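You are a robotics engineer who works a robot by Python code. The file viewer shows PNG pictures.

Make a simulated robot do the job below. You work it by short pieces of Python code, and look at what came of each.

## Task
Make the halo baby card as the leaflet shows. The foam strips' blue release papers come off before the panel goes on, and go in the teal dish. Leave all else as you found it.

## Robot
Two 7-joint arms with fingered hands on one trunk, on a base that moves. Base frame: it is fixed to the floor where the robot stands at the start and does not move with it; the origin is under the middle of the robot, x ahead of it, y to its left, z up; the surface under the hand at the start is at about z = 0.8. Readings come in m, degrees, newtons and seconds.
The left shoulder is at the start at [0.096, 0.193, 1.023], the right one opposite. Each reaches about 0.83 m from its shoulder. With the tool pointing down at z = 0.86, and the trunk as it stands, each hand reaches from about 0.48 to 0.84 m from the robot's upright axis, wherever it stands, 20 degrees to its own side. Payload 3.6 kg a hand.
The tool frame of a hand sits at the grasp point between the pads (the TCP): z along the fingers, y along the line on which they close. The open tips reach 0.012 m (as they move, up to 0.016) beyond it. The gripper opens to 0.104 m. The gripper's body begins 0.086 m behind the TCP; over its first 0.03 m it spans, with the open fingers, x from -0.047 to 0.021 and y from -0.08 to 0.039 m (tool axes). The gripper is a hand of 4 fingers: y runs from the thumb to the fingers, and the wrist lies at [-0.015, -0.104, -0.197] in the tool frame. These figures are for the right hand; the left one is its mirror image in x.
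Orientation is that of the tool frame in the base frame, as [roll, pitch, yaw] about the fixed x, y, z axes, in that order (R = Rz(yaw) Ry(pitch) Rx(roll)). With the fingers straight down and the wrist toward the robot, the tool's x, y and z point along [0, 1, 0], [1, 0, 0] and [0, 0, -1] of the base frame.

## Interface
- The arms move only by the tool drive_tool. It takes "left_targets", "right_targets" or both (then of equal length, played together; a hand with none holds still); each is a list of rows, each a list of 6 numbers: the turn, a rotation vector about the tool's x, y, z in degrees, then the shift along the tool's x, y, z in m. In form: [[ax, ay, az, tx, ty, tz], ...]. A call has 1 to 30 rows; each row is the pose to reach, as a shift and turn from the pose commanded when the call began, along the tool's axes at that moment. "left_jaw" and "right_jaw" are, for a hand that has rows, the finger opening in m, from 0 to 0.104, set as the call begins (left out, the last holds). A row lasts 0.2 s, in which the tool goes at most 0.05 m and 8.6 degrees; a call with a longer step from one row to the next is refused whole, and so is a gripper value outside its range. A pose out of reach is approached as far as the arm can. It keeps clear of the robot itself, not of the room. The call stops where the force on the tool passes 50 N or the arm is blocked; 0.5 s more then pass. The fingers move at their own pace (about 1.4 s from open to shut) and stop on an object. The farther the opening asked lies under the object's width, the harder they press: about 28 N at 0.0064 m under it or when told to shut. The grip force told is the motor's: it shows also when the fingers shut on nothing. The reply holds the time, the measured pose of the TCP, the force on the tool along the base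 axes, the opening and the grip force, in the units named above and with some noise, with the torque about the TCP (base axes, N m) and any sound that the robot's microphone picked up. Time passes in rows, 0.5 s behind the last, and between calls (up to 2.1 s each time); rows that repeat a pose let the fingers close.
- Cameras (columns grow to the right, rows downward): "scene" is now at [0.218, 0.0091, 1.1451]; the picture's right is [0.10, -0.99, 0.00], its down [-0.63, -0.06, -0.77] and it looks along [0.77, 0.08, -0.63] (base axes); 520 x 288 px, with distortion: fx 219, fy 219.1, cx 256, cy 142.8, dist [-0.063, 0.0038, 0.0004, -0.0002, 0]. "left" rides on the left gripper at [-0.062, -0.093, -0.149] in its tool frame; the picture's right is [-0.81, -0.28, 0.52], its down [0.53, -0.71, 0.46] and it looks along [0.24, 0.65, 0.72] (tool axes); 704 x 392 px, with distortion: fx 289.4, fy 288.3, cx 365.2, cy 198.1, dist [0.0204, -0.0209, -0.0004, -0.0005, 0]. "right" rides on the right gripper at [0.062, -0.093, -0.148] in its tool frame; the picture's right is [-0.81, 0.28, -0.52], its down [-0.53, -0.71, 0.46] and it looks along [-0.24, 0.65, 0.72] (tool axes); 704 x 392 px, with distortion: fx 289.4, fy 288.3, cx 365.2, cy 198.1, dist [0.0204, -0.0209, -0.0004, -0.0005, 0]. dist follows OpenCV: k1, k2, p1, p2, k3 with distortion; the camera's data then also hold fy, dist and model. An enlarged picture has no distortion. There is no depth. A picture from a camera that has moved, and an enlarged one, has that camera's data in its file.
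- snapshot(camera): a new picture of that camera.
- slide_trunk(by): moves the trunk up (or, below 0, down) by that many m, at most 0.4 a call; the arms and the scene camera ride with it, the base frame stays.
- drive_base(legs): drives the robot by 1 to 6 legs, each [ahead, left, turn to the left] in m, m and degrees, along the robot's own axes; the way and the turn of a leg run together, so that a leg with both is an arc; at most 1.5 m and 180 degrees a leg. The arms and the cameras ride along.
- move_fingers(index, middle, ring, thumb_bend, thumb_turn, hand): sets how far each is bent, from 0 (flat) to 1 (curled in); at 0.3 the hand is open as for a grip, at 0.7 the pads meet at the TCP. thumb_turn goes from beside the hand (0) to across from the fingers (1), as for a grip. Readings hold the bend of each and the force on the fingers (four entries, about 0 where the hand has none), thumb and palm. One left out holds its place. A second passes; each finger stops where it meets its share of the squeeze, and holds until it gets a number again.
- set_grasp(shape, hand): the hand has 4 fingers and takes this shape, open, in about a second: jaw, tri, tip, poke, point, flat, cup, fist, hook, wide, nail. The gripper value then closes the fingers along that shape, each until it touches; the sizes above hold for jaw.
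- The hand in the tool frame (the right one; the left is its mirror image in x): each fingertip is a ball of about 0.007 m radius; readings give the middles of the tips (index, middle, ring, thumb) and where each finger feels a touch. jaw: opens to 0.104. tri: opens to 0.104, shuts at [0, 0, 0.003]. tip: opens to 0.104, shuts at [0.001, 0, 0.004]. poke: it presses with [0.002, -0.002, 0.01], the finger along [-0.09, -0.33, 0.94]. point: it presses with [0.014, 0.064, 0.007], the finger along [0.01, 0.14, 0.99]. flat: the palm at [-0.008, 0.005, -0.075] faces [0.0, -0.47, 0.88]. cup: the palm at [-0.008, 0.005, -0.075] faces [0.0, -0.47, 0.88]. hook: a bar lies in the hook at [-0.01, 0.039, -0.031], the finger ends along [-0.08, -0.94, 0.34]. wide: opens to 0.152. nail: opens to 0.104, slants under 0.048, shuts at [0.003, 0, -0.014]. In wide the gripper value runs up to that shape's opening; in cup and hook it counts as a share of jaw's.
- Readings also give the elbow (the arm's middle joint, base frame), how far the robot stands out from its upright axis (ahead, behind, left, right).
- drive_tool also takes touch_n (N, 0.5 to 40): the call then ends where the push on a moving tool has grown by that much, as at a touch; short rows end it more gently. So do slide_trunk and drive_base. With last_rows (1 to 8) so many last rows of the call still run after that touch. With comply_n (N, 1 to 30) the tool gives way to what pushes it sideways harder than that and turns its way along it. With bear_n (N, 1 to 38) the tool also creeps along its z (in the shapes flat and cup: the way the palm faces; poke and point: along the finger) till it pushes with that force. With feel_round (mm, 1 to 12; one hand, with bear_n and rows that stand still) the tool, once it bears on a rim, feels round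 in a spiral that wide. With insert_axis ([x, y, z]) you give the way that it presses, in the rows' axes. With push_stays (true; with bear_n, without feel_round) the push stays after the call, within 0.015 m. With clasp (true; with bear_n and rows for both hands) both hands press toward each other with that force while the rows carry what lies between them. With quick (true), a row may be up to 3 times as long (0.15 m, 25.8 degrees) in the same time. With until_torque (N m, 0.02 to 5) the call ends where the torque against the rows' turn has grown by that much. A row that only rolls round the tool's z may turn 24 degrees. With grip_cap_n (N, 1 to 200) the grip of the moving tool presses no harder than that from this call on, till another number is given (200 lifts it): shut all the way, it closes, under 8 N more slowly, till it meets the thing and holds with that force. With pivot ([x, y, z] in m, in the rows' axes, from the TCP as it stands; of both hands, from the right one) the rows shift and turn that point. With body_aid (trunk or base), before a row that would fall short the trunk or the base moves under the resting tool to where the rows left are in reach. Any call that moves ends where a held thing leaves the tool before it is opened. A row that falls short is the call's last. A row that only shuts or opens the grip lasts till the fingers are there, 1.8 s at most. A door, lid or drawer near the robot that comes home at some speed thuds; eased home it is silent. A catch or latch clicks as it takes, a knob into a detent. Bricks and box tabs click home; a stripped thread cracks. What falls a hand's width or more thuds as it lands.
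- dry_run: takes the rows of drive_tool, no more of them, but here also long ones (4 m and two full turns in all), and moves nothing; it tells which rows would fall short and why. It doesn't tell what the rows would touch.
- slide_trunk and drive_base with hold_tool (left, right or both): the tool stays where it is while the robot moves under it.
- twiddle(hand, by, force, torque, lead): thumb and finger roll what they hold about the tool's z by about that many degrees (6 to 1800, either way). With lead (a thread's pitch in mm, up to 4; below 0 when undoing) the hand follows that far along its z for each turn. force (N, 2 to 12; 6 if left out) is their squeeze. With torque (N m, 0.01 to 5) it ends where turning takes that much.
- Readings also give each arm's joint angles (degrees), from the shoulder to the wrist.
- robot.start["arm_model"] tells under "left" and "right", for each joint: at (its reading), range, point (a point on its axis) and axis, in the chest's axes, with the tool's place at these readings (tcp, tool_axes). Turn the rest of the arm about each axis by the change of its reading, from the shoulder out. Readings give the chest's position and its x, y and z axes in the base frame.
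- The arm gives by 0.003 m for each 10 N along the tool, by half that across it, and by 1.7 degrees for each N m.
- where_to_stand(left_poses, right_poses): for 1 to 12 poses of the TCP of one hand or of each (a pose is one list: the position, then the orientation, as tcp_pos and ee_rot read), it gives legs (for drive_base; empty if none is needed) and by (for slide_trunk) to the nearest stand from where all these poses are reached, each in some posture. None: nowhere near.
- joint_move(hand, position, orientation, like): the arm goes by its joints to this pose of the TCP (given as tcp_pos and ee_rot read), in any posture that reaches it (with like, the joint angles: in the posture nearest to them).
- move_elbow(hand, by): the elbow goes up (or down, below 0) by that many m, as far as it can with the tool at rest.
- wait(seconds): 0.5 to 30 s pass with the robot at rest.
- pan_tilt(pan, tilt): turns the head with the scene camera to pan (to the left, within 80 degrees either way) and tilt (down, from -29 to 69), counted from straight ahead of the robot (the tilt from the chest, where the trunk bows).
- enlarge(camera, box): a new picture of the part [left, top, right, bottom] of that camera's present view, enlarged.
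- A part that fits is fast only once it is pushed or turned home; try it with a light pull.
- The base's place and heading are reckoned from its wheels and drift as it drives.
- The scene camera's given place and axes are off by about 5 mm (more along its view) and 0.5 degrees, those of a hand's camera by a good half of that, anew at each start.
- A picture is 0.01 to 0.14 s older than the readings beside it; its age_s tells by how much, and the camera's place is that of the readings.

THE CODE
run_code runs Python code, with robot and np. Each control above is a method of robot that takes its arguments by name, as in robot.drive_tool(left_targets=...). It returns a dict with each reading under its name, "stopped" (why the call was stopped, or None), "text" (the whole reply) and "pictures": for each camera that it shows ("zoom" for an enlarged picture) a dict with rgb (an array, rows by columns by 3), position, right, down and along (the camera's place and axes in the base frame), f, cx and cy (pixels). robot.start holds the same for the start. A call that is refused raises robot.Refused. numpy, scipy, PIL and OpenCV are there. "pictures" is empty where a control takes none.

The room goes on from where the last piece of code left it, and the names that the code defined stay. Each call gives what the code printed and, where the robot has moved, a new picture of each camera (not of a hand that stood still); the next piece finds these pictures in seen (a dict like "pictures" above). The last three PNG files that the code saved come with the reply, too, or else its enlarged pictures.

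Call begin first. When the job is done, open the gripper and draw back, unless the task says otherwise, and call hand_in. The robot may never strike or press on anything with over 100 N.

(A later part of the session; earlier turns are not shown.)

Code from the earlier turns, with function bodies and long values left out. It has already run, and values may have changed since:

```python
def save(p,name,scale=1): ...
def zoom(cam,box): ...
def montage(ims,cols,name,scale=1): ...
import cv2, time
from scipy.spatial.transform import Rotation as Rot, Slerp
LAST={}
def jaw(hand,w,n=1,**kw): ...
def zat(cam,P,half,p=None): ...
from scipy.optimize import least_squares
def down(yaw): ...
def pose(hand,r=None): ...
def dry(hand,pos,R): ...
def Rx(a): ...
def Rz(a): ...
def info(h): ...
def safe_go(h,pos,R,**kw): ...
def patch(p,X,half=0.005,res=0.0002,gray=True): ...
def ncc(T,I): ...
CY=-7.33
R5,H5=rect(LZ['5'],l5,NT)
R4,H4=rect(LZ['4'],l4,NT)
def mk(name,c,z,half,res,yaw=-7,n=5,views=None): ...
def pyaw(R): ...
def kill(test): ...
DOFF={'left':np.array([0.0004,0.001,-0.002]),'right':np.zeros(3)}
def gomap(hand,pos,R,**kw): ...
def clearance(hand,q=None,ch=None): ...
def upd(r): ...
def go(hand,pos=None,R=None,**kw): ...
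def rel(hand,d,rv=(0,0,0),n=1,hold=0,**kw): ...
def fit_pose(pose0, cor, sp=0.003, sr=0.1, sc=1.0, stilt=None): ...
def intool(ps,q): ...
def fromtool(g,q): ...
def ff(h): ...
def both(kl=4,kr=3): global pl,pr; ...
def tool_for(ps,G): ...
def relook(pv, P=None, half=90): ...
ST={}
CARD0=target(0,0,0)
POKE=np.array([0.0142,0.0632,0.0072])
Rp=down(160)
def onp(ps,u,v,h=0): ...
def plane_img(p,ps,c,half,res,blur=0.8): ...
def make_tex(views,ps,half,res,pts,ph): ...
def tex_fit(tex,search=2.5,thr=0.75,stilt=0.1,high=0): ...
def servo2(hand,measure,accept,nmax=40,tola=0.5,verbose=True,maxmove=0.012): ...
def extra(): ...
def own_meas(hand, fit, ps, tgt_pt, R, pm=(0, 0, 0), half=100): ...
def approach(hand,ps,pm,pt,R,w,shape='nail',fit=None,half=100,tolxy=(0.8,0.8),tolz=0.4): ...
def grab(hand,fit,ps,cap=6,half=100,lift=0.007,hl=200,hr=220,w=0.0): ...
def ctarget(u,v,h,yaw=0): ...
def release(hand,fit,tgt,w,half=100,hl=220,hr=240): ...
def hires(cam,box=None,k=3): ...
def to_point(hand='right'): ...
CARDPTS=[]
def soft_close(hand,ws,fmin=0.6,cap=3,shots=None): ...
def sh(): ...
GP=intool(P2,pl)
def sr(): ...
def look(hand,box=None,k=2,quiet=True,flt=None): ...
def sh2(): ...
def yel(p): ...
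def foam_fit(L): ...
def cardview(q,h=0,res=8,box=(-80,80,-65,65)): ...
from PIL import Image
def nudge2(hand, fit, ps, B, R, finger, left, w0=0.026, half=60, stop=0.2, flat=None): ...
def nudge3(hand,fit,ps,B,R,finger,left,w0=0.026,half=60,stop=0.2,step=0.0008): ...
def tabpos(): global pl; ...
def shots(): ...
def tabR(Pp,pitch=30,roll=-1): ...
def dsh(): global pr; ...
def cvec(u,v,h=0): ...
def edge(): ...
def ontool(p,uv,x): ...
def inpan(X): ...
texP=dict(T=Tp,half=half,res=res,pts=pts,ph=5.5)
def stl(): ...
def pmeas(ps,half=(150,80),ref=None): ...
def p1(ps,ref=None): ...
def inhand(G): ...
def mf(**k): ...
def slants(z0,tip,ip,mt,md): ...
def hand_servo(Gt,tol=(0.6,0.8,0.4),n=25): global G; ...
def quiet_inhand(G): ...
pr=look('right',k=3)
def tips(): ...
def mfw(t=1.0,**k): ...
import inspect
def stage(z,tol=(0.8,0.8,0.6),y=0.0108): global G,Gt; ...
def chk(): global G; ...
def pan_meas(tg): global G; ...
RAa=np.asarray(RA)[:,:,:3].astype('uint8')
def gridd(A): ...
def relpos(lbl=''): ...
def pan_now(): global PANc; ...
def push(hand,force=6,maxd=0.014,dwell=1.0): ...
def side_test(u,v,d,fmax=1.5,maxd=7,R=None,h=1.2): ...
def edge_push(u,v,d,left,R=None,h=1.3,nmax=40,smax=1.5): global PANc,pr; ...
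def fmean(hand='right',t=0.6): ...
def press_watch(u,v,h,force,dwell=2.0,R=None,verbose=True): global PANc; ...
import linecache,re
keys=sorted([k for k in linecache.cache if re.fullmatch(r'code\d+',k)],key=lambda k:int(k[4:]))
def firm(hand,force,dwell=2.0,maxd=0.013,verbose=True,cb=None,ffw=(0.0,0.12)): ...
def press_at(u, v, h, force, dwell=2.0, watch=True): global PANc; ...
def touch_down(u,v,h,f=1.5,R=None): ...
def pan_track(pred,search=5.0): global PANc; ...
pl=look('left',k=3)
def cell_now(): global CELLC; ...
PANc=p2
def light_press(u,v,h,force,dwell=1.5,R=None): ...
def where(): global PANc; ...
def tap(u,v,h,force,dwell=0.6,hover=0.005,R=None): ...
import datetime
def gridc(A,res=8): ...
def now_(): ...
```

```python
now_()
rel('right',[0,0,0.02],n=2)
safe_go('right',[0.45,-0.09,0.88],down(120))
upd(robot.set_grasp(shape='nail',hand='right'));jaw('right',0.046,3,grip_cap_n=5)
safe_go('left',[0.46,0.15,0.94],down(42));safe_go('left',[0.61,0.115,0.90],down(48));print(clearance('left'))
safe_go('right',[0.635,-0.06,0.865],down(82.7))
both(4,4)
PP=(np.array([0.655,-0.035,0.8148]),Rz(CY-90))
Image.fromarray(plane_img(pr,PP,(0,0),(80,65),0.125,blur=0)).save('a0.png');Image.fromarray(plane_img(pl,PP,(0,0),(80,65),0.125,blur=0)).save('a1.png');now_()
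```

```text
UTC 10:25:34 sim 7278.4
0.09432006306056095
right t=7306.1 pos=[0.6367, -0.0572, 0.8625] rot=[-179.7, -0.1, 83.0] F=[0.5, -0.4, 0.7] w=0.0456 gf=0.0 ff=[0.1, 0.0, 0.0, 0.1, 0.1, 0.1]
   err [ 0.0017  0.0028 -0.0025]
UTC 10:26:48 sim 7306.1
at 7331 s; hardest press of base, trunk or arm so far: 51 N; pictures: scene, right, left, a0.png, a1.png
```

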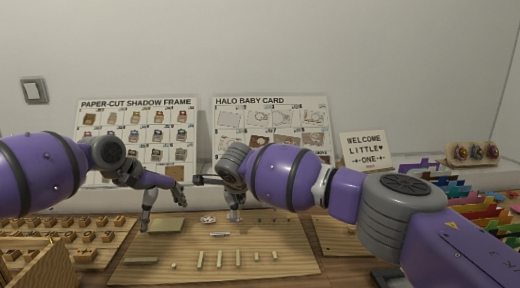

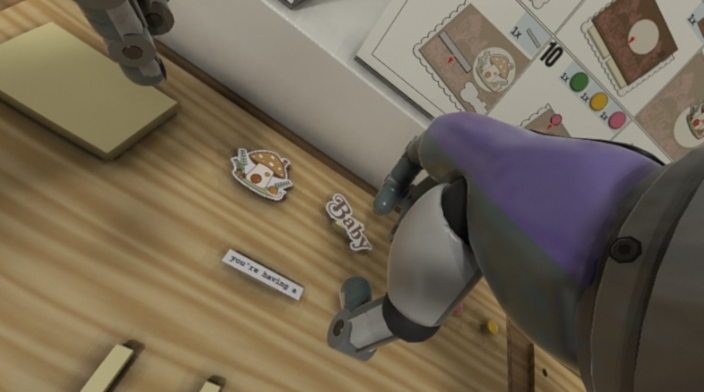

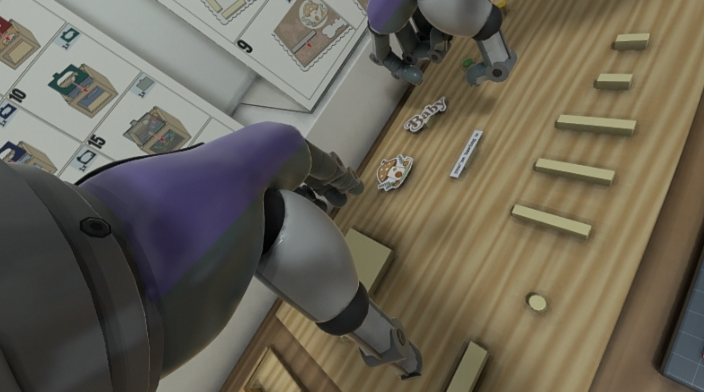

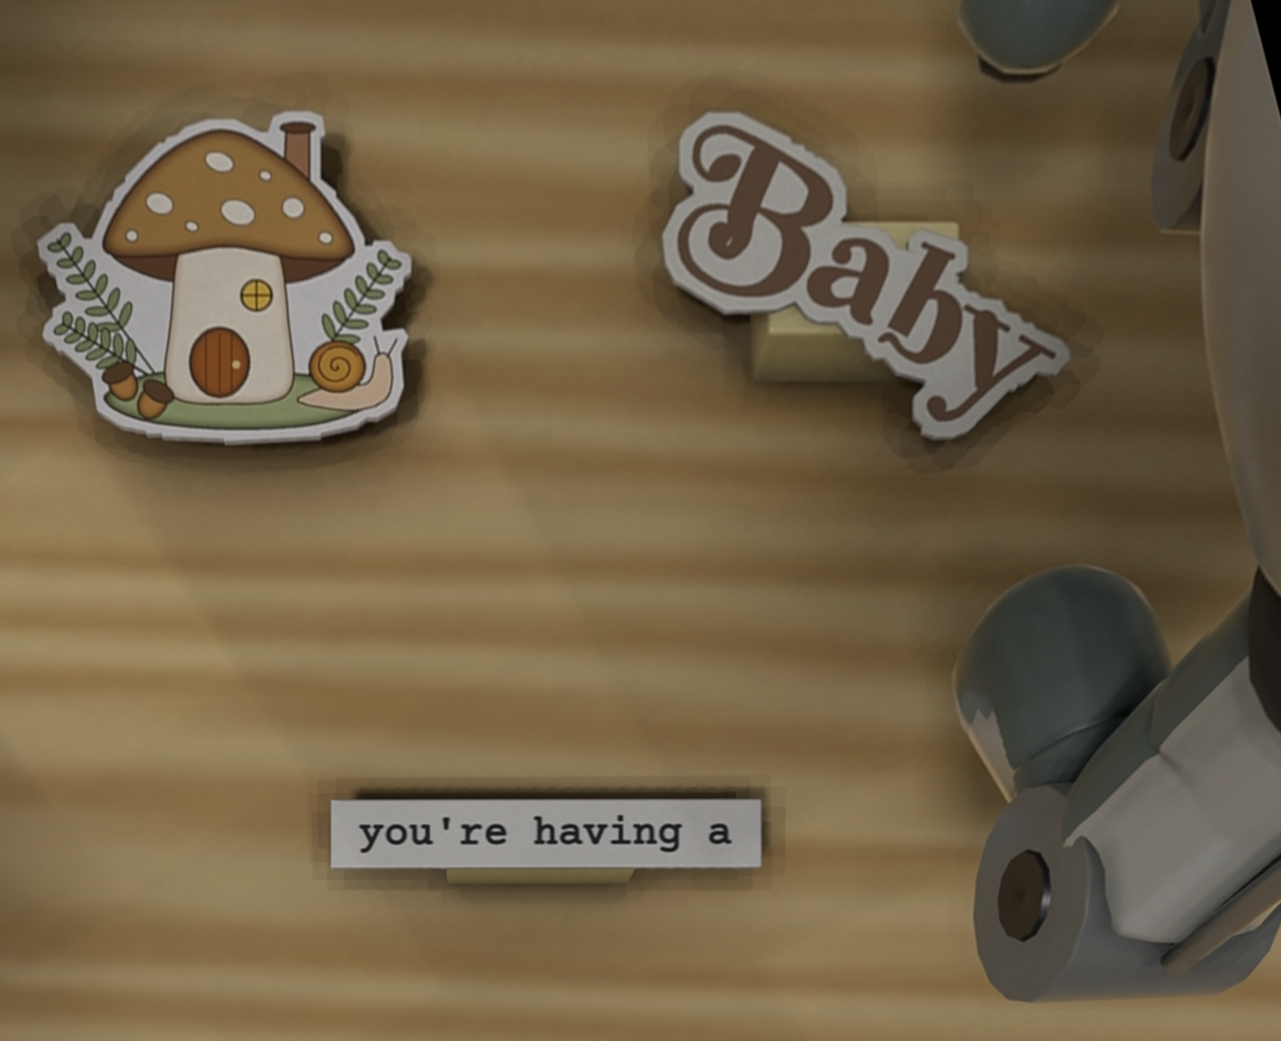

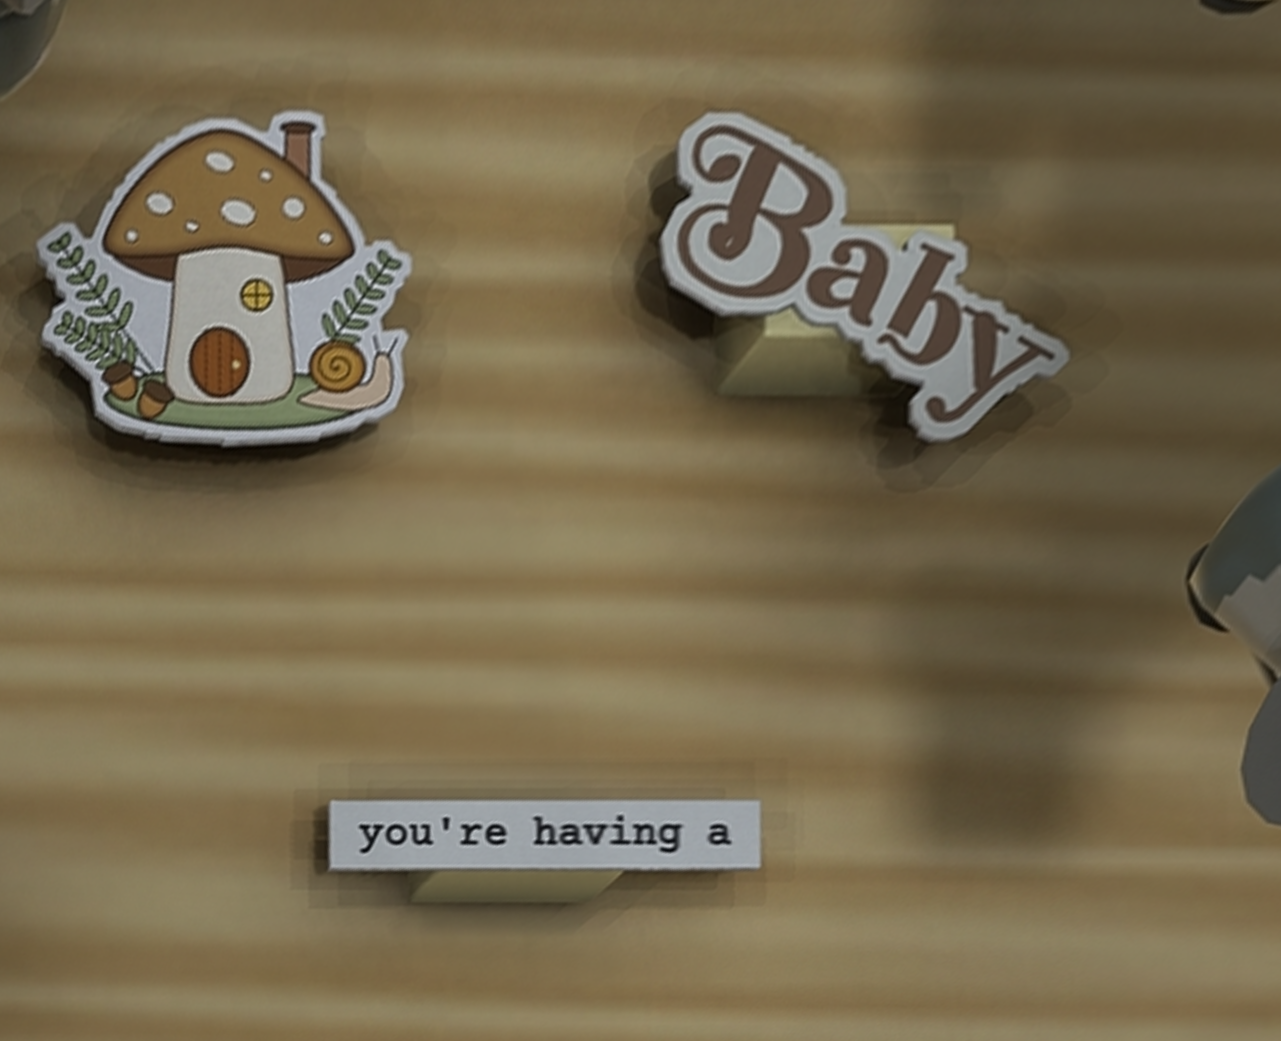

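```python
now_()
PRV,PLV=pr,pl
def texpts(T,half,res,ph,step,mask=None,n=14):
    g=cv2.cvtColor(T.astype('uint8'),cv2.COLOR_RGB2GRAY);m=np.zeros(g.shape,'uint8');k=int(ph/res)+2;m[k:-k,k:-k]=255
    if mask is not None: m&=cv2.erode(mask,np.ones((int(ph/res*1.4)|1,)*2,'uint8'))
    p=cv2.goodFeaturesToTrack(cv2.GaussianBlur(g,(0,0),1.5),n,0.02,step/res,mask=m,blockSize=int(ph/res)*2-1)[:,0]
    return [((x-g.shape[1]//2)*res,(g.shape[0]//2-y)*res) for x,y in p]
def whitemask(T):
    a=T.astype(float);m=((a[...,2]>0.85*a[...,0])&(a.sum(2)>300)).astype('uint8')*255
    m=cv2.morphologyEx(m,cv2.MORPH_CLOSE,np.ones((5,5),'uint8'));cs,_=cv2.findContours(m,cv2.RETR_EXTERNAL,cv2.CHAIN_APPROX_NONE);c=max(cs,key=cv2.contourArea)
    o=np.zeros_like(m);cv2.drawContours(o,[c],-1,255,-1);return o
def mkpart(u,v,yaw,half,ph,step,n=14):
    ps=(onp(PP,u,v),PP[1]@Rz(yaw));T=plane_img(PRV,ps,(0,0),half,0.125).astype('f4');M=whitemask(T)
    tex=dict(T=T,half=half,res=0.125,pts=texpts(T,half,0.125,ph,step,M,n),ph=ph);return dict(ps=ps,tex=tex,M=M,fit=tex_fit(tex,search=2.5,thr=0.7,stilt=0.2))
HO=mkpart(-52.0,30.0,0,(27,24),2.6,6.5);HO['tgt']=(10.5,8.67,0.0)
SE=mkpart(-11.75,-39.2,0,(31,8),2.2,5.0,9);SE['tgt']=(-31.2,-29.9,0.0)
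# Baby: match outline to leaflet
RAm=cv2.GaussianBlur(RAa,(0,0),1).astype(float);sub=np.zeros(RAm.shape[:2],'uint8');sub[690:905,635:1100]=((RAm[...,2]>0.8*RAm[...,0])&(RAm.sum(2)>240))[690:905,635:1100]*255
cs,_=cv2.findContours(sub,cv2.RETR_EXTERNAL,cv2.CHAIN_APPROX_NONE);c=max(cs,key=cv2.contourArea);Bm=np.zeros_like(sub);cv2.drawContours(Bm,[c],-1,255,-1)
def mom(M,f):
    y,x=np.nonzero(M);P=f(x,y);m=P.mean(0);w,V=np.linalg.eigh(np.cov((P-m).T));return m,np.degrees(np.arctan(V[1,1]/V[0,1])),len(x)/64
mt,at,A1=mom(Bm,lambda x,y:np.c_[x/8-80,65-y/8])
T=plane_img(PRV,PP,(28,30),(32,26),0.125);ms,as_,A2=mom(whitemask(T),lambda x,y:np.c_[28-32+x/8,30+26-y/8]);print(mt,at,A1,ms,as_,A2)
BA=mkpart(ms[0],ms[1],as_-at,(36,20),2.6,6.0,12);BA['tgt']=(mt[0],mt[1],0.0)
ims=[]
for P_ in (HO,BA,SE):
    im=P_['tex']['T'].astype('uint8').copy();H,W=im.shape[:2];y,x=np.nonzero(P_['M']);print('com',(x.mean()-W//2)/8,(H//2-y.mean())/8,'bbox',(x.min()-W//2)/8,(x.max()-W//2)/8,(H//2-y.max())/8,(H//2-y.min())/8)
    for u,v in P_['tex']['pts']: cv2.circle(im,(int(W//2+u*8),int(H//2-v*8)),3,(0,255,0),-1)
    for u in range(-30,31,10): cv2.line(im,(W//2+u*8,0),(W//2+u*8,H),(0,0,255),1)
    for v in range(-20,21,10): cv2.line(im,(0,H//2+v*8),(W,H//2+v*8),(0,0,255),1)
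    if P_ is BA:
        cc=(c[:,0]-[(mt[0]+80)*8-W//2,(65-mt[1])*8-H//2]).astype(int);cv2.polylines(im,[cc],True,(255,0,0),1)
    ims.append(np.pad(im,((0,0),(0,580-W),(0,0))))
    p2,n,e=P_['fit']([PRV,PLV],P_['ps']);print((PP[1].T@(p2[0]-P_['ps'][0])*1000).round(2),n,round(e,2));P_['ps']=p2
Image.fromarray(np.vstack(ims)).resize((870,int(1.5*sum(i.shape[0] for i in ims)))).save('a0.png')
for w in (0.047,0.040,0.030,0.023,0.014,0.008):
    jaw('right',w,3);print(w,LAST['right_grip_width'],(np.array(LAST['right_fingertips'])[[0,3,1]]*1000).round(1).tolist())
now_()
```

```text
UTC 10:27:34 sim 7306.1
[ 26.2081 -34.0272] -4.6149475075136 815.0 [23.688  32.0802] -32.84595657277033 805.140625
com 0.770077053837035 -1.556708380862915 bbox -23.25 23.25 -20.25 21.0
[ 0.   -0.01  0.02] 28 0.02
com -1.320046019132029 -0.060996655090868046 bbox -23.75 31.0 -13.0 11.375
[ 0.02  0.03 -0.09] 18 0.08
com -0.06749675147038658 0.03109184790042363 bbox -26.875 26.75 -4.25 4.25
[ 0.01  0.01 -0.06] 14 0.06
0.047 0.0463 [[0.4, 29.5, -13.2], [0.5, -31.1, -14.3], [-9.5, -3.1, -48.1]]
0.04 0.0403 [[1.1, 27.0, -13.0], [1.9, -28.2, -15.0], [-9.1, -3.7, -47.7]]
0.03 0.0305 [[2.2, 22.3, -13.6], [2.2, -24.0, -15.1], [-9.1, -3.7, -47.7]]
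0.023 0.0228 [[2.8, 19.5, -13.5], [2.3, -18.7, -15.6], [-9.1, -3.7, -47.7]]
0.014 0.0153 [[3.5, 14.7, -13.9], [2.0, -14.7, -15.6], [-9.2, -2.4, -46.5]]
0.008 0.0081 [[3.4, 11.9, -13.1], [2.8, -12.0, -15.2], [-7.7, -4.1, -46.4]]
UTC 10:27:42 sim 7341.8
at 7342 s; hardest press of base, trunk or arm so far: 51 N; pictures: scene, right, a0.png
```

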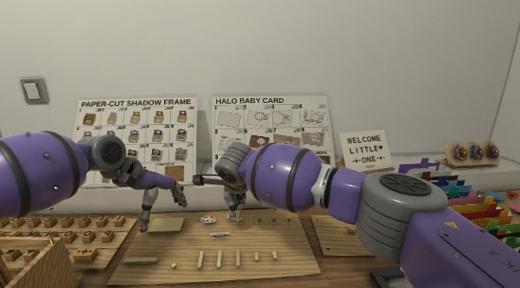

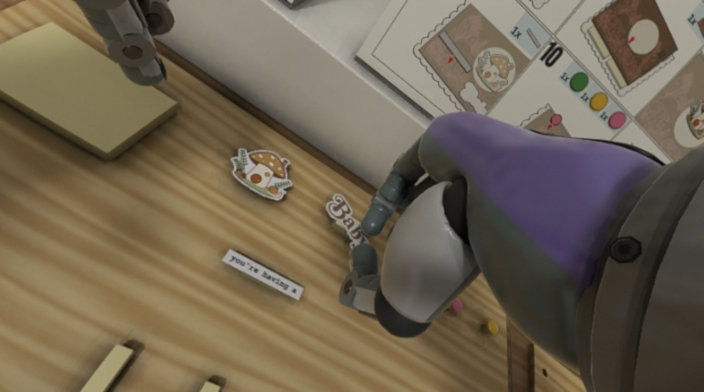

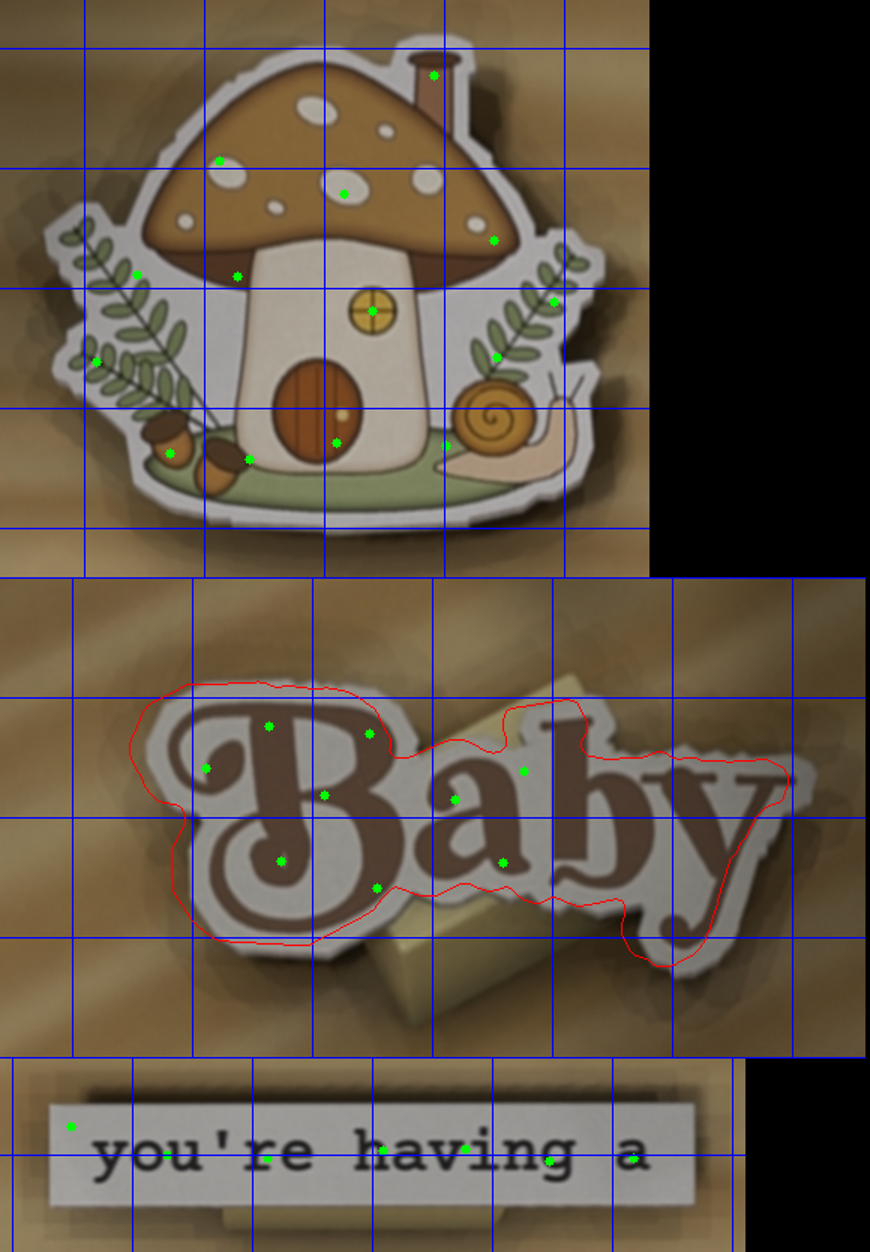

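```python
now_()
BA['tgt']=(24.55,-33.75,0.0);pr0=PRV
FL=np.diag([-1.,1,-1])
def world(G,hand='right'): c,Rq=pose(hand);return (c+Rq@G[0],Rq@G[1])
def tolocal(ps,hand='right'): c,Rq=pose(hand);return (Rq.T@(ps[0]-c),Rq.T@ps[1])
def see(P_,G,half=70,search=4.0,fit=None):
    pred=fromtool(G,pr0);v_=relook(pr0,pred[0],half);ST['v']=v_
    p2,n,e=(fit or P_['fit'])([v_],pred,search)
    if n<3: raise RuntimeError('piece lost')
    ST['n']=(n,round(e,2));return intool(p2,pr0)
def gshow(G,pm=(0,0,0)): return '%s %s %s'%(((G[0]+G[1]@np.array(pm)/1000)*1000).round(2),Rot.from_matrix(G[1]@FL).as_euler('xyz',degrees=True).round(1),ST.get('n'))
def Gfor(pm,pt,tilt,yaw=0):
    Rr=(Rz(yaw)@FL@Rx(tilt)).T   # part axes in tool
    return (np.array(pt)/1000-Rr@np.array(pm)/1000,Rr)
def flat(G):
    ps=world(G);return tolocal((ps[0],Rz(pyaw(ps[1])-90)))
def part_servo(P_,Gt,tol,half=70,nmax=10,first=True):
    def m():
        psw=ST['psw'];G=see(P_,tolocal(psw),half);ps=world(G);ps=(ps[0],Rz(pyaw(ps[1])-90));ST['psw']=ps;ST['G']=G
        tp_,R_=tool_for(ps,Gt);c,Rq=pose('right')
        return c-tp_,np.degrees(Rot.from_matrix(Rq@R_.T).as_rotvec()),None
    if first: tp_,R_=tool_for(ST['psw'],Gt);go('right',tp_,R_,step=0.006)
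    return servo2('right',m,lambda e,a,k:(np.abs(e)<np.array(tol)*(1+0.05*k)).all() and np.linalg.norm(a[:2])<0.8 and abs(a[2])<1.5,tola=0.8,nmax=nmax)
def come(P_,pm,pt,tilt,w,yaw=0,half=70):
    jaw('right',w,2,grip_cap_n=3);ps=P_['ps']
    up=lambda d:Gfor(pm,np.array(pt)+[0,0,d],tilt,yaw)
    tp_,R_=tool_for(ps,up(22));p0=pose('right')[0]
    d=dry('right',tp_,R_).split('\n')[0]
    if not d.startswith('every'): raise RuntimeError(d)
    gomap('right',tp_+[0,0,0.015],R_);gomap('right',tp_,R_)
    G=see(P_,tolocal((ps[0]-DOFF['right'],ps[1])),half,6.0);print(gshow(G,pm));p_=world(G);ST['psw']=(p_[0],Rz(pyaw(p_[1])-90))
    part_servo(P_,up(7),(1.2,1.2,1.2),half,4);ok=part_servo(P_,up(0),(0.8,0.7,0.4),half,12)
    print(gshow(ST['G'],pm),ff('right')[[0,4]]);return ok
PMH=(-1.0,0.0,0)
ok=come(HO,PMH,(2.3,-1.3,-8.6),-1.5,0.047)
save(ST['v'],'a0.png');save(relook(PLV,HO['ps'][0],55),'a1.png');now_()
```

```text
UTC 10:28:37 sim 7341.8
Traceback (most recent call last):
  File "code358", line 35, in <module>
    ok=come(HO,PMH,(2.3,-1.3,-8.6),-1.5,0.047)
  File "code358", line 29, in come
    if not d.startswith('every'): raise RuntimeError(d)
                                  ^^^^^^^^^^^^^^^^^^^^^
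RuntimeError: right hand would fall short: row 1 (row 1: the arm is stretched; short by 0.02 m and 0.0 degrees; the last pose is in reach with the trunk moved by -0.1 m; with body_aid the robot looks for a place from which the rows are in reach)
at 7346 s; hardest press of base, trunk or arm so far: 51 N; pictures: scene, right
```

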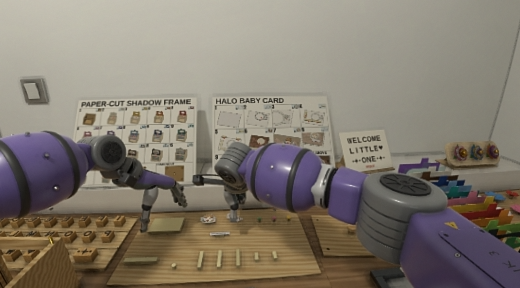

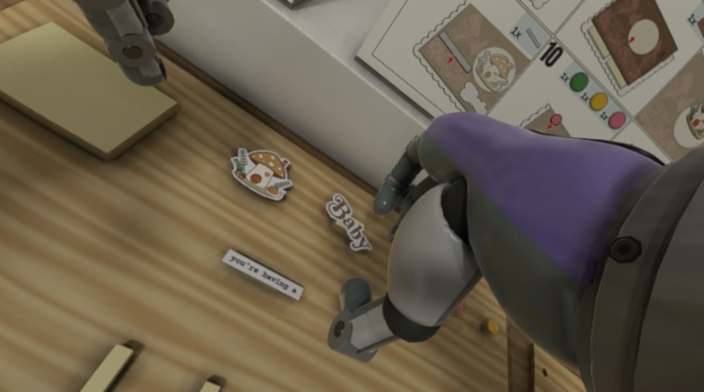

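```python
now_()
tpH,RH=tool_for(HO['ps'],Gfor(PMH,(2.3,-1.3,-8.6),-1.5))
for k in range(4):
    upd(robot.slide_trunk(by=-0.04,hold_tool='both'));d=dry('right',tpH+[0.008,0,-0.005],RH).split('\n')[0]
    print(LAST['chest position'],LAST['stopped'],round(clearance('left'),3),pose('left')[0],pose('right')[0],d[:90])
    if d.startswith('every') or clearance('left')<0.04: break
tp_,R_=tool_for(ctarget(10.5,8.7,8,0),Gfor(PMH,(2.3,-1.3,-8.6),-1.5));print(dry('right',tp_,R_).split('\n')[0]);info('right');info('left');now_()
```

```text
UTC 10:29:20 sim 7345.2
[-0.0106, -0.0009, 1.0441] None 0.084 [0.6116 0.1146 0.9007] [ 0.6356 -0.0589  0.8628] right hand would fall short: row 2 (row 2: the arm is stretched; short by 0.023 m and 0.0 
[0.0004, 0.0001, 1.0055] None 0.069 [0.6115 0.1141 0.9023] [ 0.6362 -0.0584  0.8632] right hand would fall short: row 2 (row 2: the arm is stretched; short by 0.01 m and 0.0 d
[0.01, 0.0001, 0.966] None 0.052 [0.6115 0.1143 0.9018] [ 0.6365 -0.0587  0.8628] every row is in reach
every row is in reach
right [139.6, 17.7, -84.8, 66.9, 64.1, -80.1, 57.0] elbow [0.3283, -0.2593, 1.0045] chest [0.01, 0.0001, 0.966]
left [153.1, 30.4, -103.7, 64.3, 115.1, -60.1, -10.9] elbow [0.2915, 0.327, 1.056] chest [0.01, 0.0001, 0.966]
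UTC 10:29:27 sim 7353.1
at 7354 s; hardest press of base, trunk or arm so far: 51 N; pictures: scene
```

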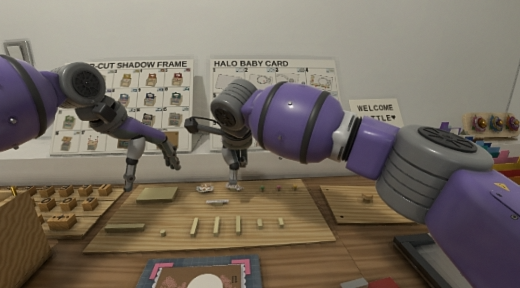

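```python
now_()
rel('left',[-0.03,0.01,0.09],n=5);safe_go('left',[0.50,0.24,1.04],down(35));print(clearance('left'))
ok=come(HO,PMH,(2.3,-1.3,-8.6),-1.5,0.047)
save(ST['v'],'a0.png');save(zat('left',HO['ps'][0],35),'a1.png');print(clearance('left'));now_()
```

```text
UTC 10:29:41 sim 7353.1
0.07278239554637825
[ 0.48 -2.55 12.56] [1.8 0.2 0.3] (13, np.float64(0.08))
   0 [1.86 0.45 1.33] [ 0.26 -0.34 -0.24] [0. 0.] -1.0
   1 [-0.76 -0.62  0.39] [ 0.26 -0.34 -0.25] [0.1 0. ] -0.1
servo ok after 1 [-0.76 -0.62  0.39] [ 0.26 -0.34 -0.25]
   0 [-0.5  -0.12  1.08] [-0.05  0.41  0.28] [0.  0.1] -0.1
   1 [-0.55 -0.19  0.21] [-0.05  0.41  0.28] [0. 0.] -0.4
servo ok after 1 [-0.55 -0.19  0.21] [-0.05  0.41  0.28]
[ 1.74 -1.17 -8.38] [1.3 0.3 0.3] (13, np.float64(0.1)) [0. 0.]
0.07250114330897187
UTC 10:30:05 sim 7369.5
at 7372 s; hardest press of base, trunk or arm so far: 51 N; pictures: scene, right, left, a0.png, a1.png
```

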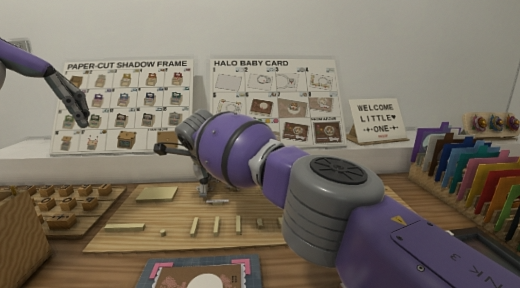

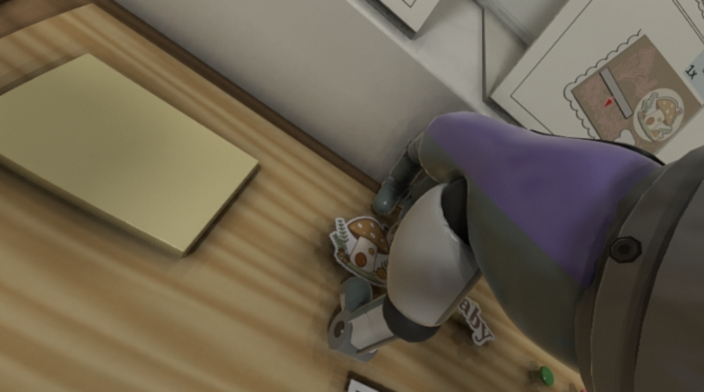

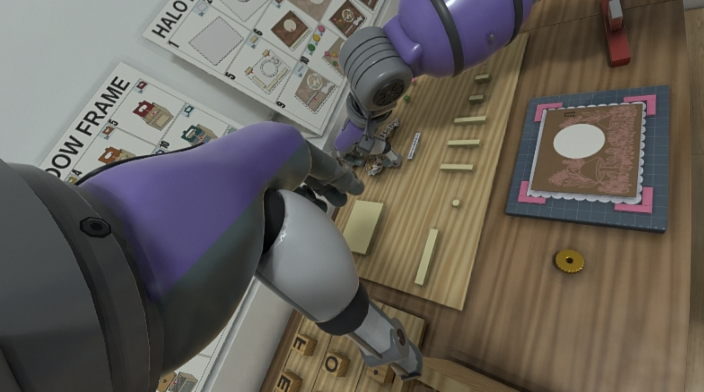

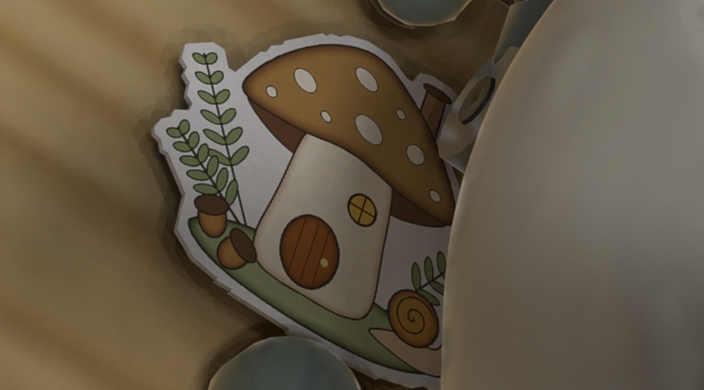

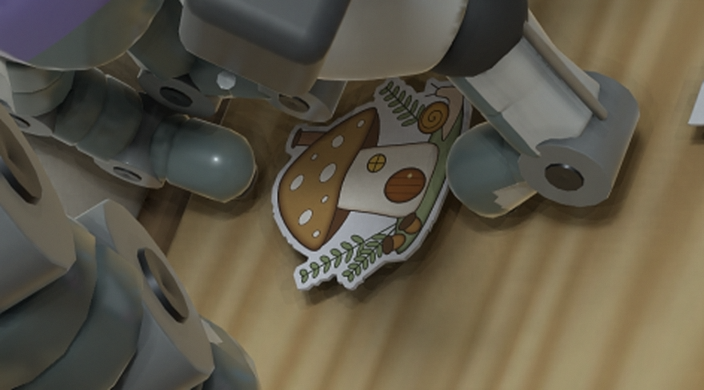

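```python
def gcheck(P_,pm,lbl='',half=70):
    ST['G']=see(P_,ST['G'],half);print(lbl,LAST['right_grip_width'],ff('right')[[0,4]],gshow(ST['G'],pm),LAST['stopped'],[s for s in extra() if 'heard' in s])
jaw('right',0.0395,4,grip_cap_n=3);gcheck(HO,PMH,'near')
jaw('right',0.028,8,grip_cap_n=3);gcheck(HO,PMH,'shut');ims=[ST['v'],zat('left',HO['ps'][0],35)]
if ff('right')[[0,4]].min()>0.5:
    rel('right',[0,0,0.005],n=4,hold=1);gcheck(HO,PMH,'up5');upd(robot.wait(seconds=2));gcheck(HO,PMH,'wait');ims+=[ST['v'],zat('left',HO['ps'][0],35)]
montage(ims,2,'a0.png');now_()
```

```text
near 0.0408 [0.1 0. ] [ 1.79 -1.2  -8.44] [1.3 0.1 0.3] (11, np.float64(0.09)) None []
shut 0.0347 [3.3 4.2] [ 1.59 -0.6  -7.26] [1.  0.  0.4] (10, np.float64(0.09)) None []
up5 0.034 [3.5 3.7] [ 1.55 -0.69 -6.95] [0.3 0.3 0.5] (10, np.float64(0.08)) None []
wait 0.034 [3.6 3.5] [ 1.53 -0.64 -6.88] [0.2 0.3 0.5] (9, np.float64(0.08)) None []
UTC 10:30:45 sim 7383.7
at 7386 s; hardest press of base, trunk or arm so far: 51 N; pictures: scene, right, a0.png
```

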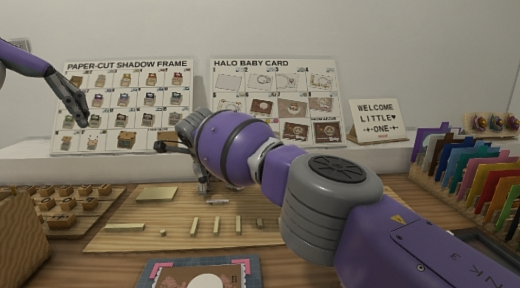

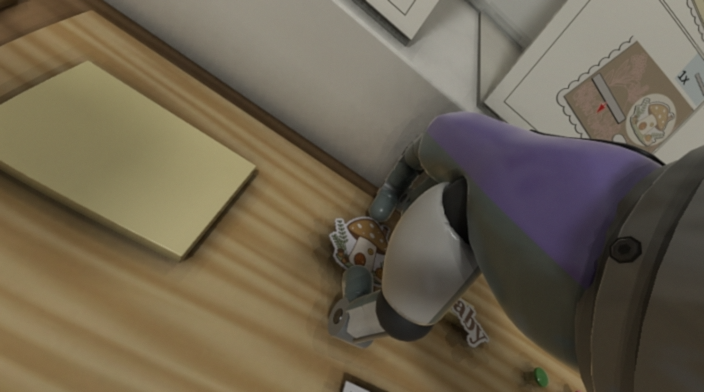

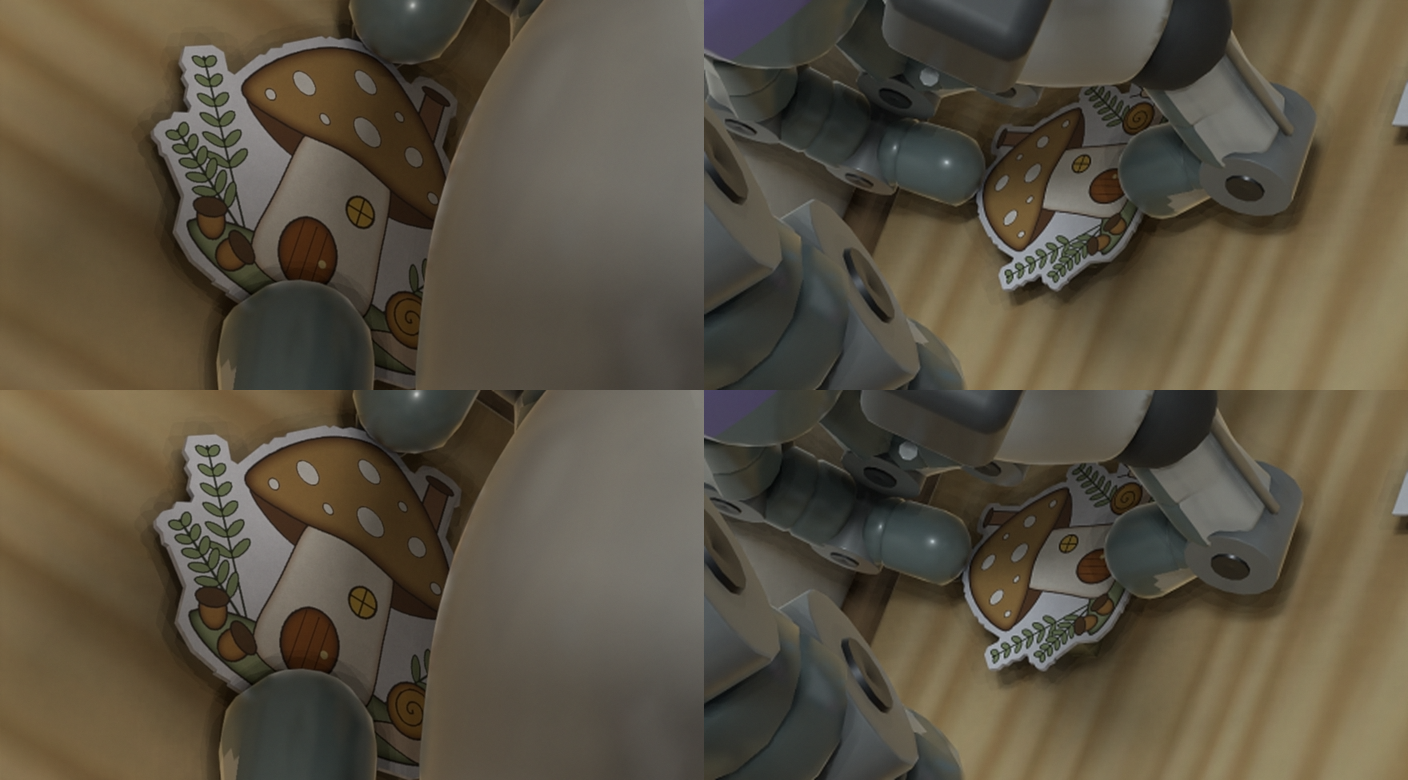

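```python
def held_ok():
    if ff('right')[[0,4]].min()<0.4: raise RuntimeError('grip lost')
def pan_in_tool(search=4.0):
    global GP
    pred=fromtool(tolocal(ST['panw']),pr0);v_=relook(pr0,pred[0],170);ST['vp']=v_
    p2,n,e=tex_fit(texP,search=search,thr=0.7,stilt=0.05)([v_],pred)
    if n<6: raise RuntimeError('panel lost')
    GP=intool(p2,pr0);w=world(GP);ST['panw']=(w[0],Rz(pyaw(w[1])-90));ST['np']=(n,round(e,2));return GP
def onpanel(G,GP=None):
    a=ST['panw'];b=world(G);return np.r_[a[1].T@(b[0]-a[0])*1000,(pyaw(b[1])-pyaw(a[1])+180)%360-180]
def place_servo(P_,h,tol,nmax=12,tola=0.5,first=True,du=(0,0,0)):
    u,v,yw=np.array(P_['tgt'])+du
    def goal():
        a=ST['panw'];tg=(onp(a,u,v,h),a[1]@Rz(yw));tp_,R_=tool_for(tg,ST['G']);return tp_,R_
    def m():
        pan_in_tool();held_ok();tp_,R_=goal();c,Rq=pose('right')
        return (world(ST['G'])[0]-onp(ST['panw'],u,v,h)),np.degrees(Rot.from_matrix(Rq@R_.T).as_rotvec())*[0.7,0.7,1],None
    if first: tp_,R_=goal();go('right',tp_,R_,step=0.006)
    return servo2('right',m,lambda e,a,k:(np.abs(e)<np.array(tol)*(1+0.05*k)).all() and np.linalg.norm(a[:2])<1.0 and abs(a[2])<tola*(1+0.05*k),tola=tola,nmax=nmax)
def bring(P_,pm,half=70):
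    rel('right',[0,0,0.006],n=2)
    for d in ([0,0,0.006],[0,0,-0.006],[0.002,0.008,0],[-0.002,-0.008,0]): rel('right',d,n=1)
    held_ok();gcheck(P_,pm,'shaken',half)
    rel('right',[0,0,0.018],n=4);held_ok()
    u,v,yw=P_['tgt'];tp_,R_=tool_for((onp(PANc,u,v,25),PANc[1]@Rz(yw)),ST['G'])
    d=dry('right',tp_,R_).split('\n')[0]
    if not d.startswith('every'): raise RuntimeError(d)
    gomap('right',tp_,R_,step=0.018,astep=5);held_ok();gcheck(P_,pm,'carried',half)
    ST['panw']=(PANc[0]-DOFF['right'],PANc[1]);pan_in_tool(7.0);print(onpanel(ST['G']).round(2),ST['np'])
    place_servo(P_,9,(1,1,1.2),4);gcheck(P_,pm,'',half)
bring(HO,PMH);print(onpanel(ST['G']).round(2),clearance('left'));save(ST['vp'],'a0.png');now_()
```

```text
shaken 0.034 [3.7 3.4] [ 1.56 -0.66 -6.96] [0.2 0.3 0.5] (10, np.float64(0.1)) None []
carried 0.0333 [5.  4.4] [ 2.07 -1.01 -6.97] [-0.8  1.3  0.2] (9, np.float64(0.09)) None []
[ 9.25  8.31 22.77  0.36] (20, np.float64(0.04))
   0 [-0.24 -0.24  1.68] [ 0.21  0.1  -0.09] [5.2 4.4] -0.4
   1 [-0.21 -0.23 -0.31] [ 0.21  0.1  -0.1 ] [5.5 4.7] -1.4
servo ok after 1 [-0.21 -0.23 -0.31] [ 0.21  0.1  -0.1 ]
 0.033 [5.5 4.7] [ 1.92 -0.51 -6.81] [0.7 1.2 0.7] (9, np.float64(0.09)) None []
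[10.45  8.93  8.53 -0.55] 0.07175935731066672
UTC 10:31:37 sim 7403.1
at 7405 s; hardest press of base, trunk or arm so far: 51 N; pictures: scene, right, a0.png
```

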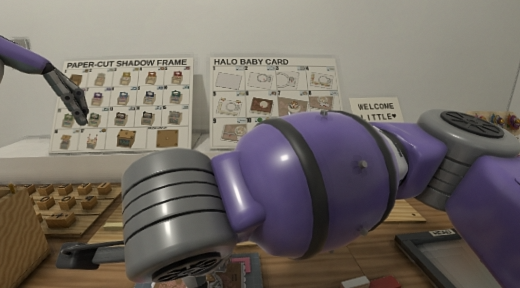

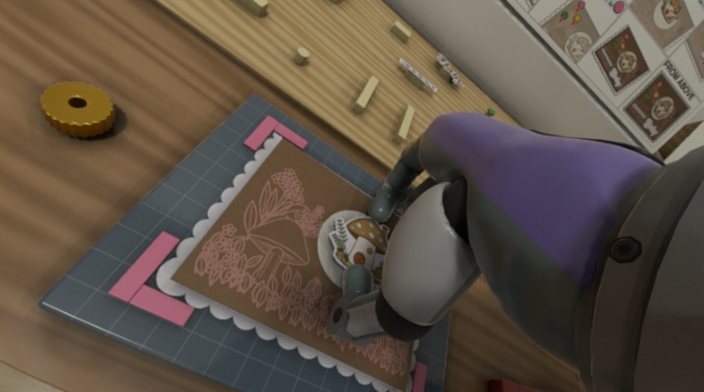

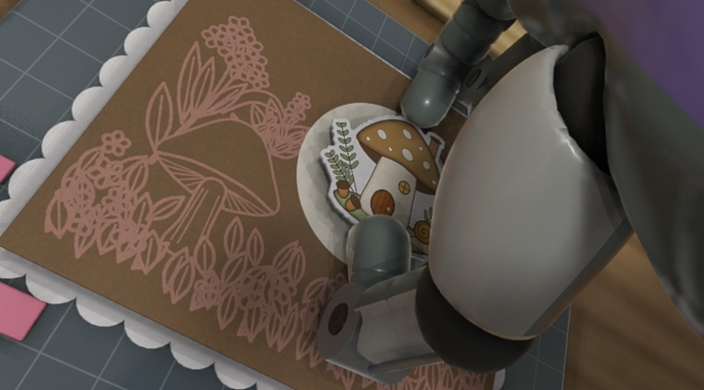

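```python
def lying(P_,half=70,h=0.8,guess=None):
    pan_in_tool();a=ST['panw'];u,v,yw=P_['tgt'] if guess is None else guess
    G=see(P_,tolocal((onp(a,u,v,h),a[1]@Rz(yw))),half,5.0);ST['GL']=G
    # put it on the panel's plane along the line of sight
    b=world(G);c,Rq=pose('right');o=c+Rq@(pr0['tcp'][1].T@(np.array(pr0['position'])-pr0['tcp'][0]));X=o+(b[0]-o)*(a[0][2]+h/1000-o[2])/(b[0][2]-o[2])
    r=np.r_[(a[1].T@(X-a[0])*1000)[:2],onpanel(G)[3]];print('lies at',r.round(2),'off',(r-P_['tgt']).round(2),'raw h',onpanel(G)[2].round(2),ST['n']);P_['at']=r;return r
def letgo(P_,w,h=4.0,half=70,du=(0,0,0),tol=(0.45,0.45,0.45)):
    place_servo(P_,h,tol,12,du=du);print('before',onpanel(ST['G']).round(2),ff('right')[[0,4]])
    jaw('right',w,5);print(ff('right')[[0,4]],extra());rel('right',[0,0,0.012],n=4);return lying(P_,half)
letgo(HO,0.043);save(ST['vp'],'a0.png');now_()
```

```text
right t=7407.1 pos=[0.3887, 0.0089, 0.8147] rot=[179.4, 1.6, 82.8] F=[-0.7, -0.2, -0.5] w=0.033 gf=3.2 ff=[5.5, 0.0, 0.0, 0.0, 4.8, 0.1]
   err [ 0.0021 -0.0004  0.0026]
   0 [0.03 0.52 0.51] [-0.28  0.08 -0.05] [5.5 4.8] -0.5
   1 [ 0.03 -0.46 -0.47] [-0.28  0.08 -0.07] [5.4 4.8] 0.5
servo ok after 1 [ 0.03 -0.46 -0.47] [-0.28  0.08 -0.07]
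before [10.53  8.21  3.53 -0.07] [5.4 4.8]
[0.1 0. ] []
lies at [10.93  8.32 -0.19] off [ 0.43 -0.35 -0.19] raw h 0.79 (13, np.float64(0.05))
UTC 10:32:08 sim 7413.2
at 7415 s; hardest press of base, trunk or arm so far: 51 N; pictures: scene, right, a0.png
```

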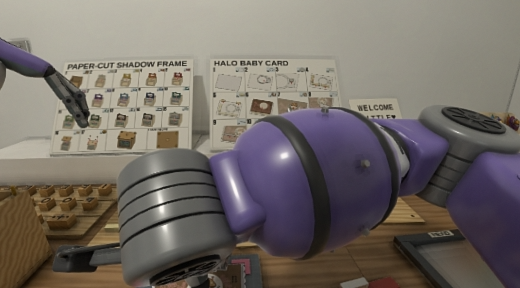

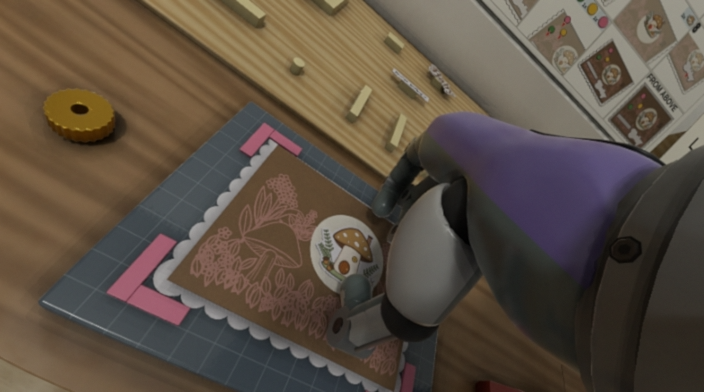

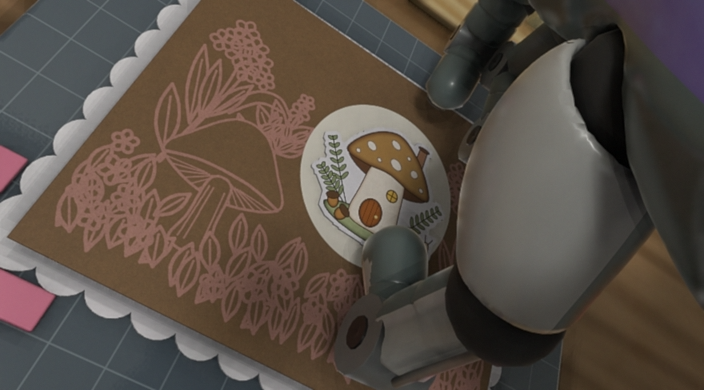

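```python
now_()
rel('right',[0,0,0.035],n=3);safe_go('right',[0.385,-0.08,0.87],down(150));to_point()
pl=look('left',k=2);pl0=pl;REL=np.array([0.4,0.2,-0.3]);ST['panL']=PANc
def relfit(search=5.0):
    # panel on card, from one enlarged picture of the resting left camera
    global REL
    v_=relook(pl0,ST['panL'][0],85);ST['vl']=v_
    p2,n,e=tex_fit(texP,search=search,thr=0.7,stilt=0.01)([v_],ST['panL'])
    if n<6: raise RuntimeError('panel lost')
    p2=(p2[0],Rz(pyaw(p2[1])-90));ST['panL']=p2
    for it in range(2):
        Rc=p2[1]@Rz(-REL[2]);C=p2[0]-Rc@np.array([REL[0],REL[1],4.75])/1000;A=[];b=[]
        for m_ in CARDPTS:
            mm_=CARD0[1].T@(m_['X']-CARD0[0]);X=C+Rc@mm_;I=patch(v_,X,0.0055 if it==0 else 0.0035)
            if I is None: continue
            d=X-v_['position'];d/=np.linalg.norm(d)
            q=max(m_['ob'],key=lambda o:(m_['X']-o[0]['position'])@d/np.linalg.norm(m_['X']-o[0]['position']))[0]
            t=patch(q,m_['X'],0.0025)
            if t is None: continue
            r=ncc(t-t.mean((0,1)),I-I.mean((0,1)))
            if r and r[1]>0.85:
                dd=Rc.T@np.r_[r[0]*0.2,0];A+=[[1,0,-mm_[1]*1000],[0,1,mm_[0]*1000]];b+=[dd[0],dd[1]]
        if len(b)<8: print('card unseen');return REL
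        A=np.array(A);b=np.array(b);z=least_squares(lambda z:A@z-b,np.zeros(3),loss='cauchy',f_scale=0.15,x_scale=[1,1,0.02]).x
        REL=REL-np.array([z[0],z[1],np.degrees(z[2])])
    ST['nc']=len(b)//2;ST['cardL']=(C,Rc);return REL
for k in range(2): print(relfit().round(2),ST['nc'])
pan_in_tool(7.0);print(ST['np'])
for u,v in ((-72,0),(72,0),(0,-58),(0,58)): print(dry('right',onp(ST['panw'],u,v,-3)-Rp@POKE,Rp).split('\n')[0][:60])
save(ST['vl'],'a0.png');now_()
```

```text
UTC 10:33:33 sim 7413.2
card unseen
Traceback (most recent call last):
  File "code364", line 27, in <module>
    for k in range(2): print(relfit().round(2),ST['nc'])
                                               ~~^^^^^^
KeyError: 'nc'
at 7429 s; hardest press of base, trunk or arm so far: 51 N; pictures: scene, right, 18197_zoom.png, 18198_zoom.png, 18199_zoom.png
```

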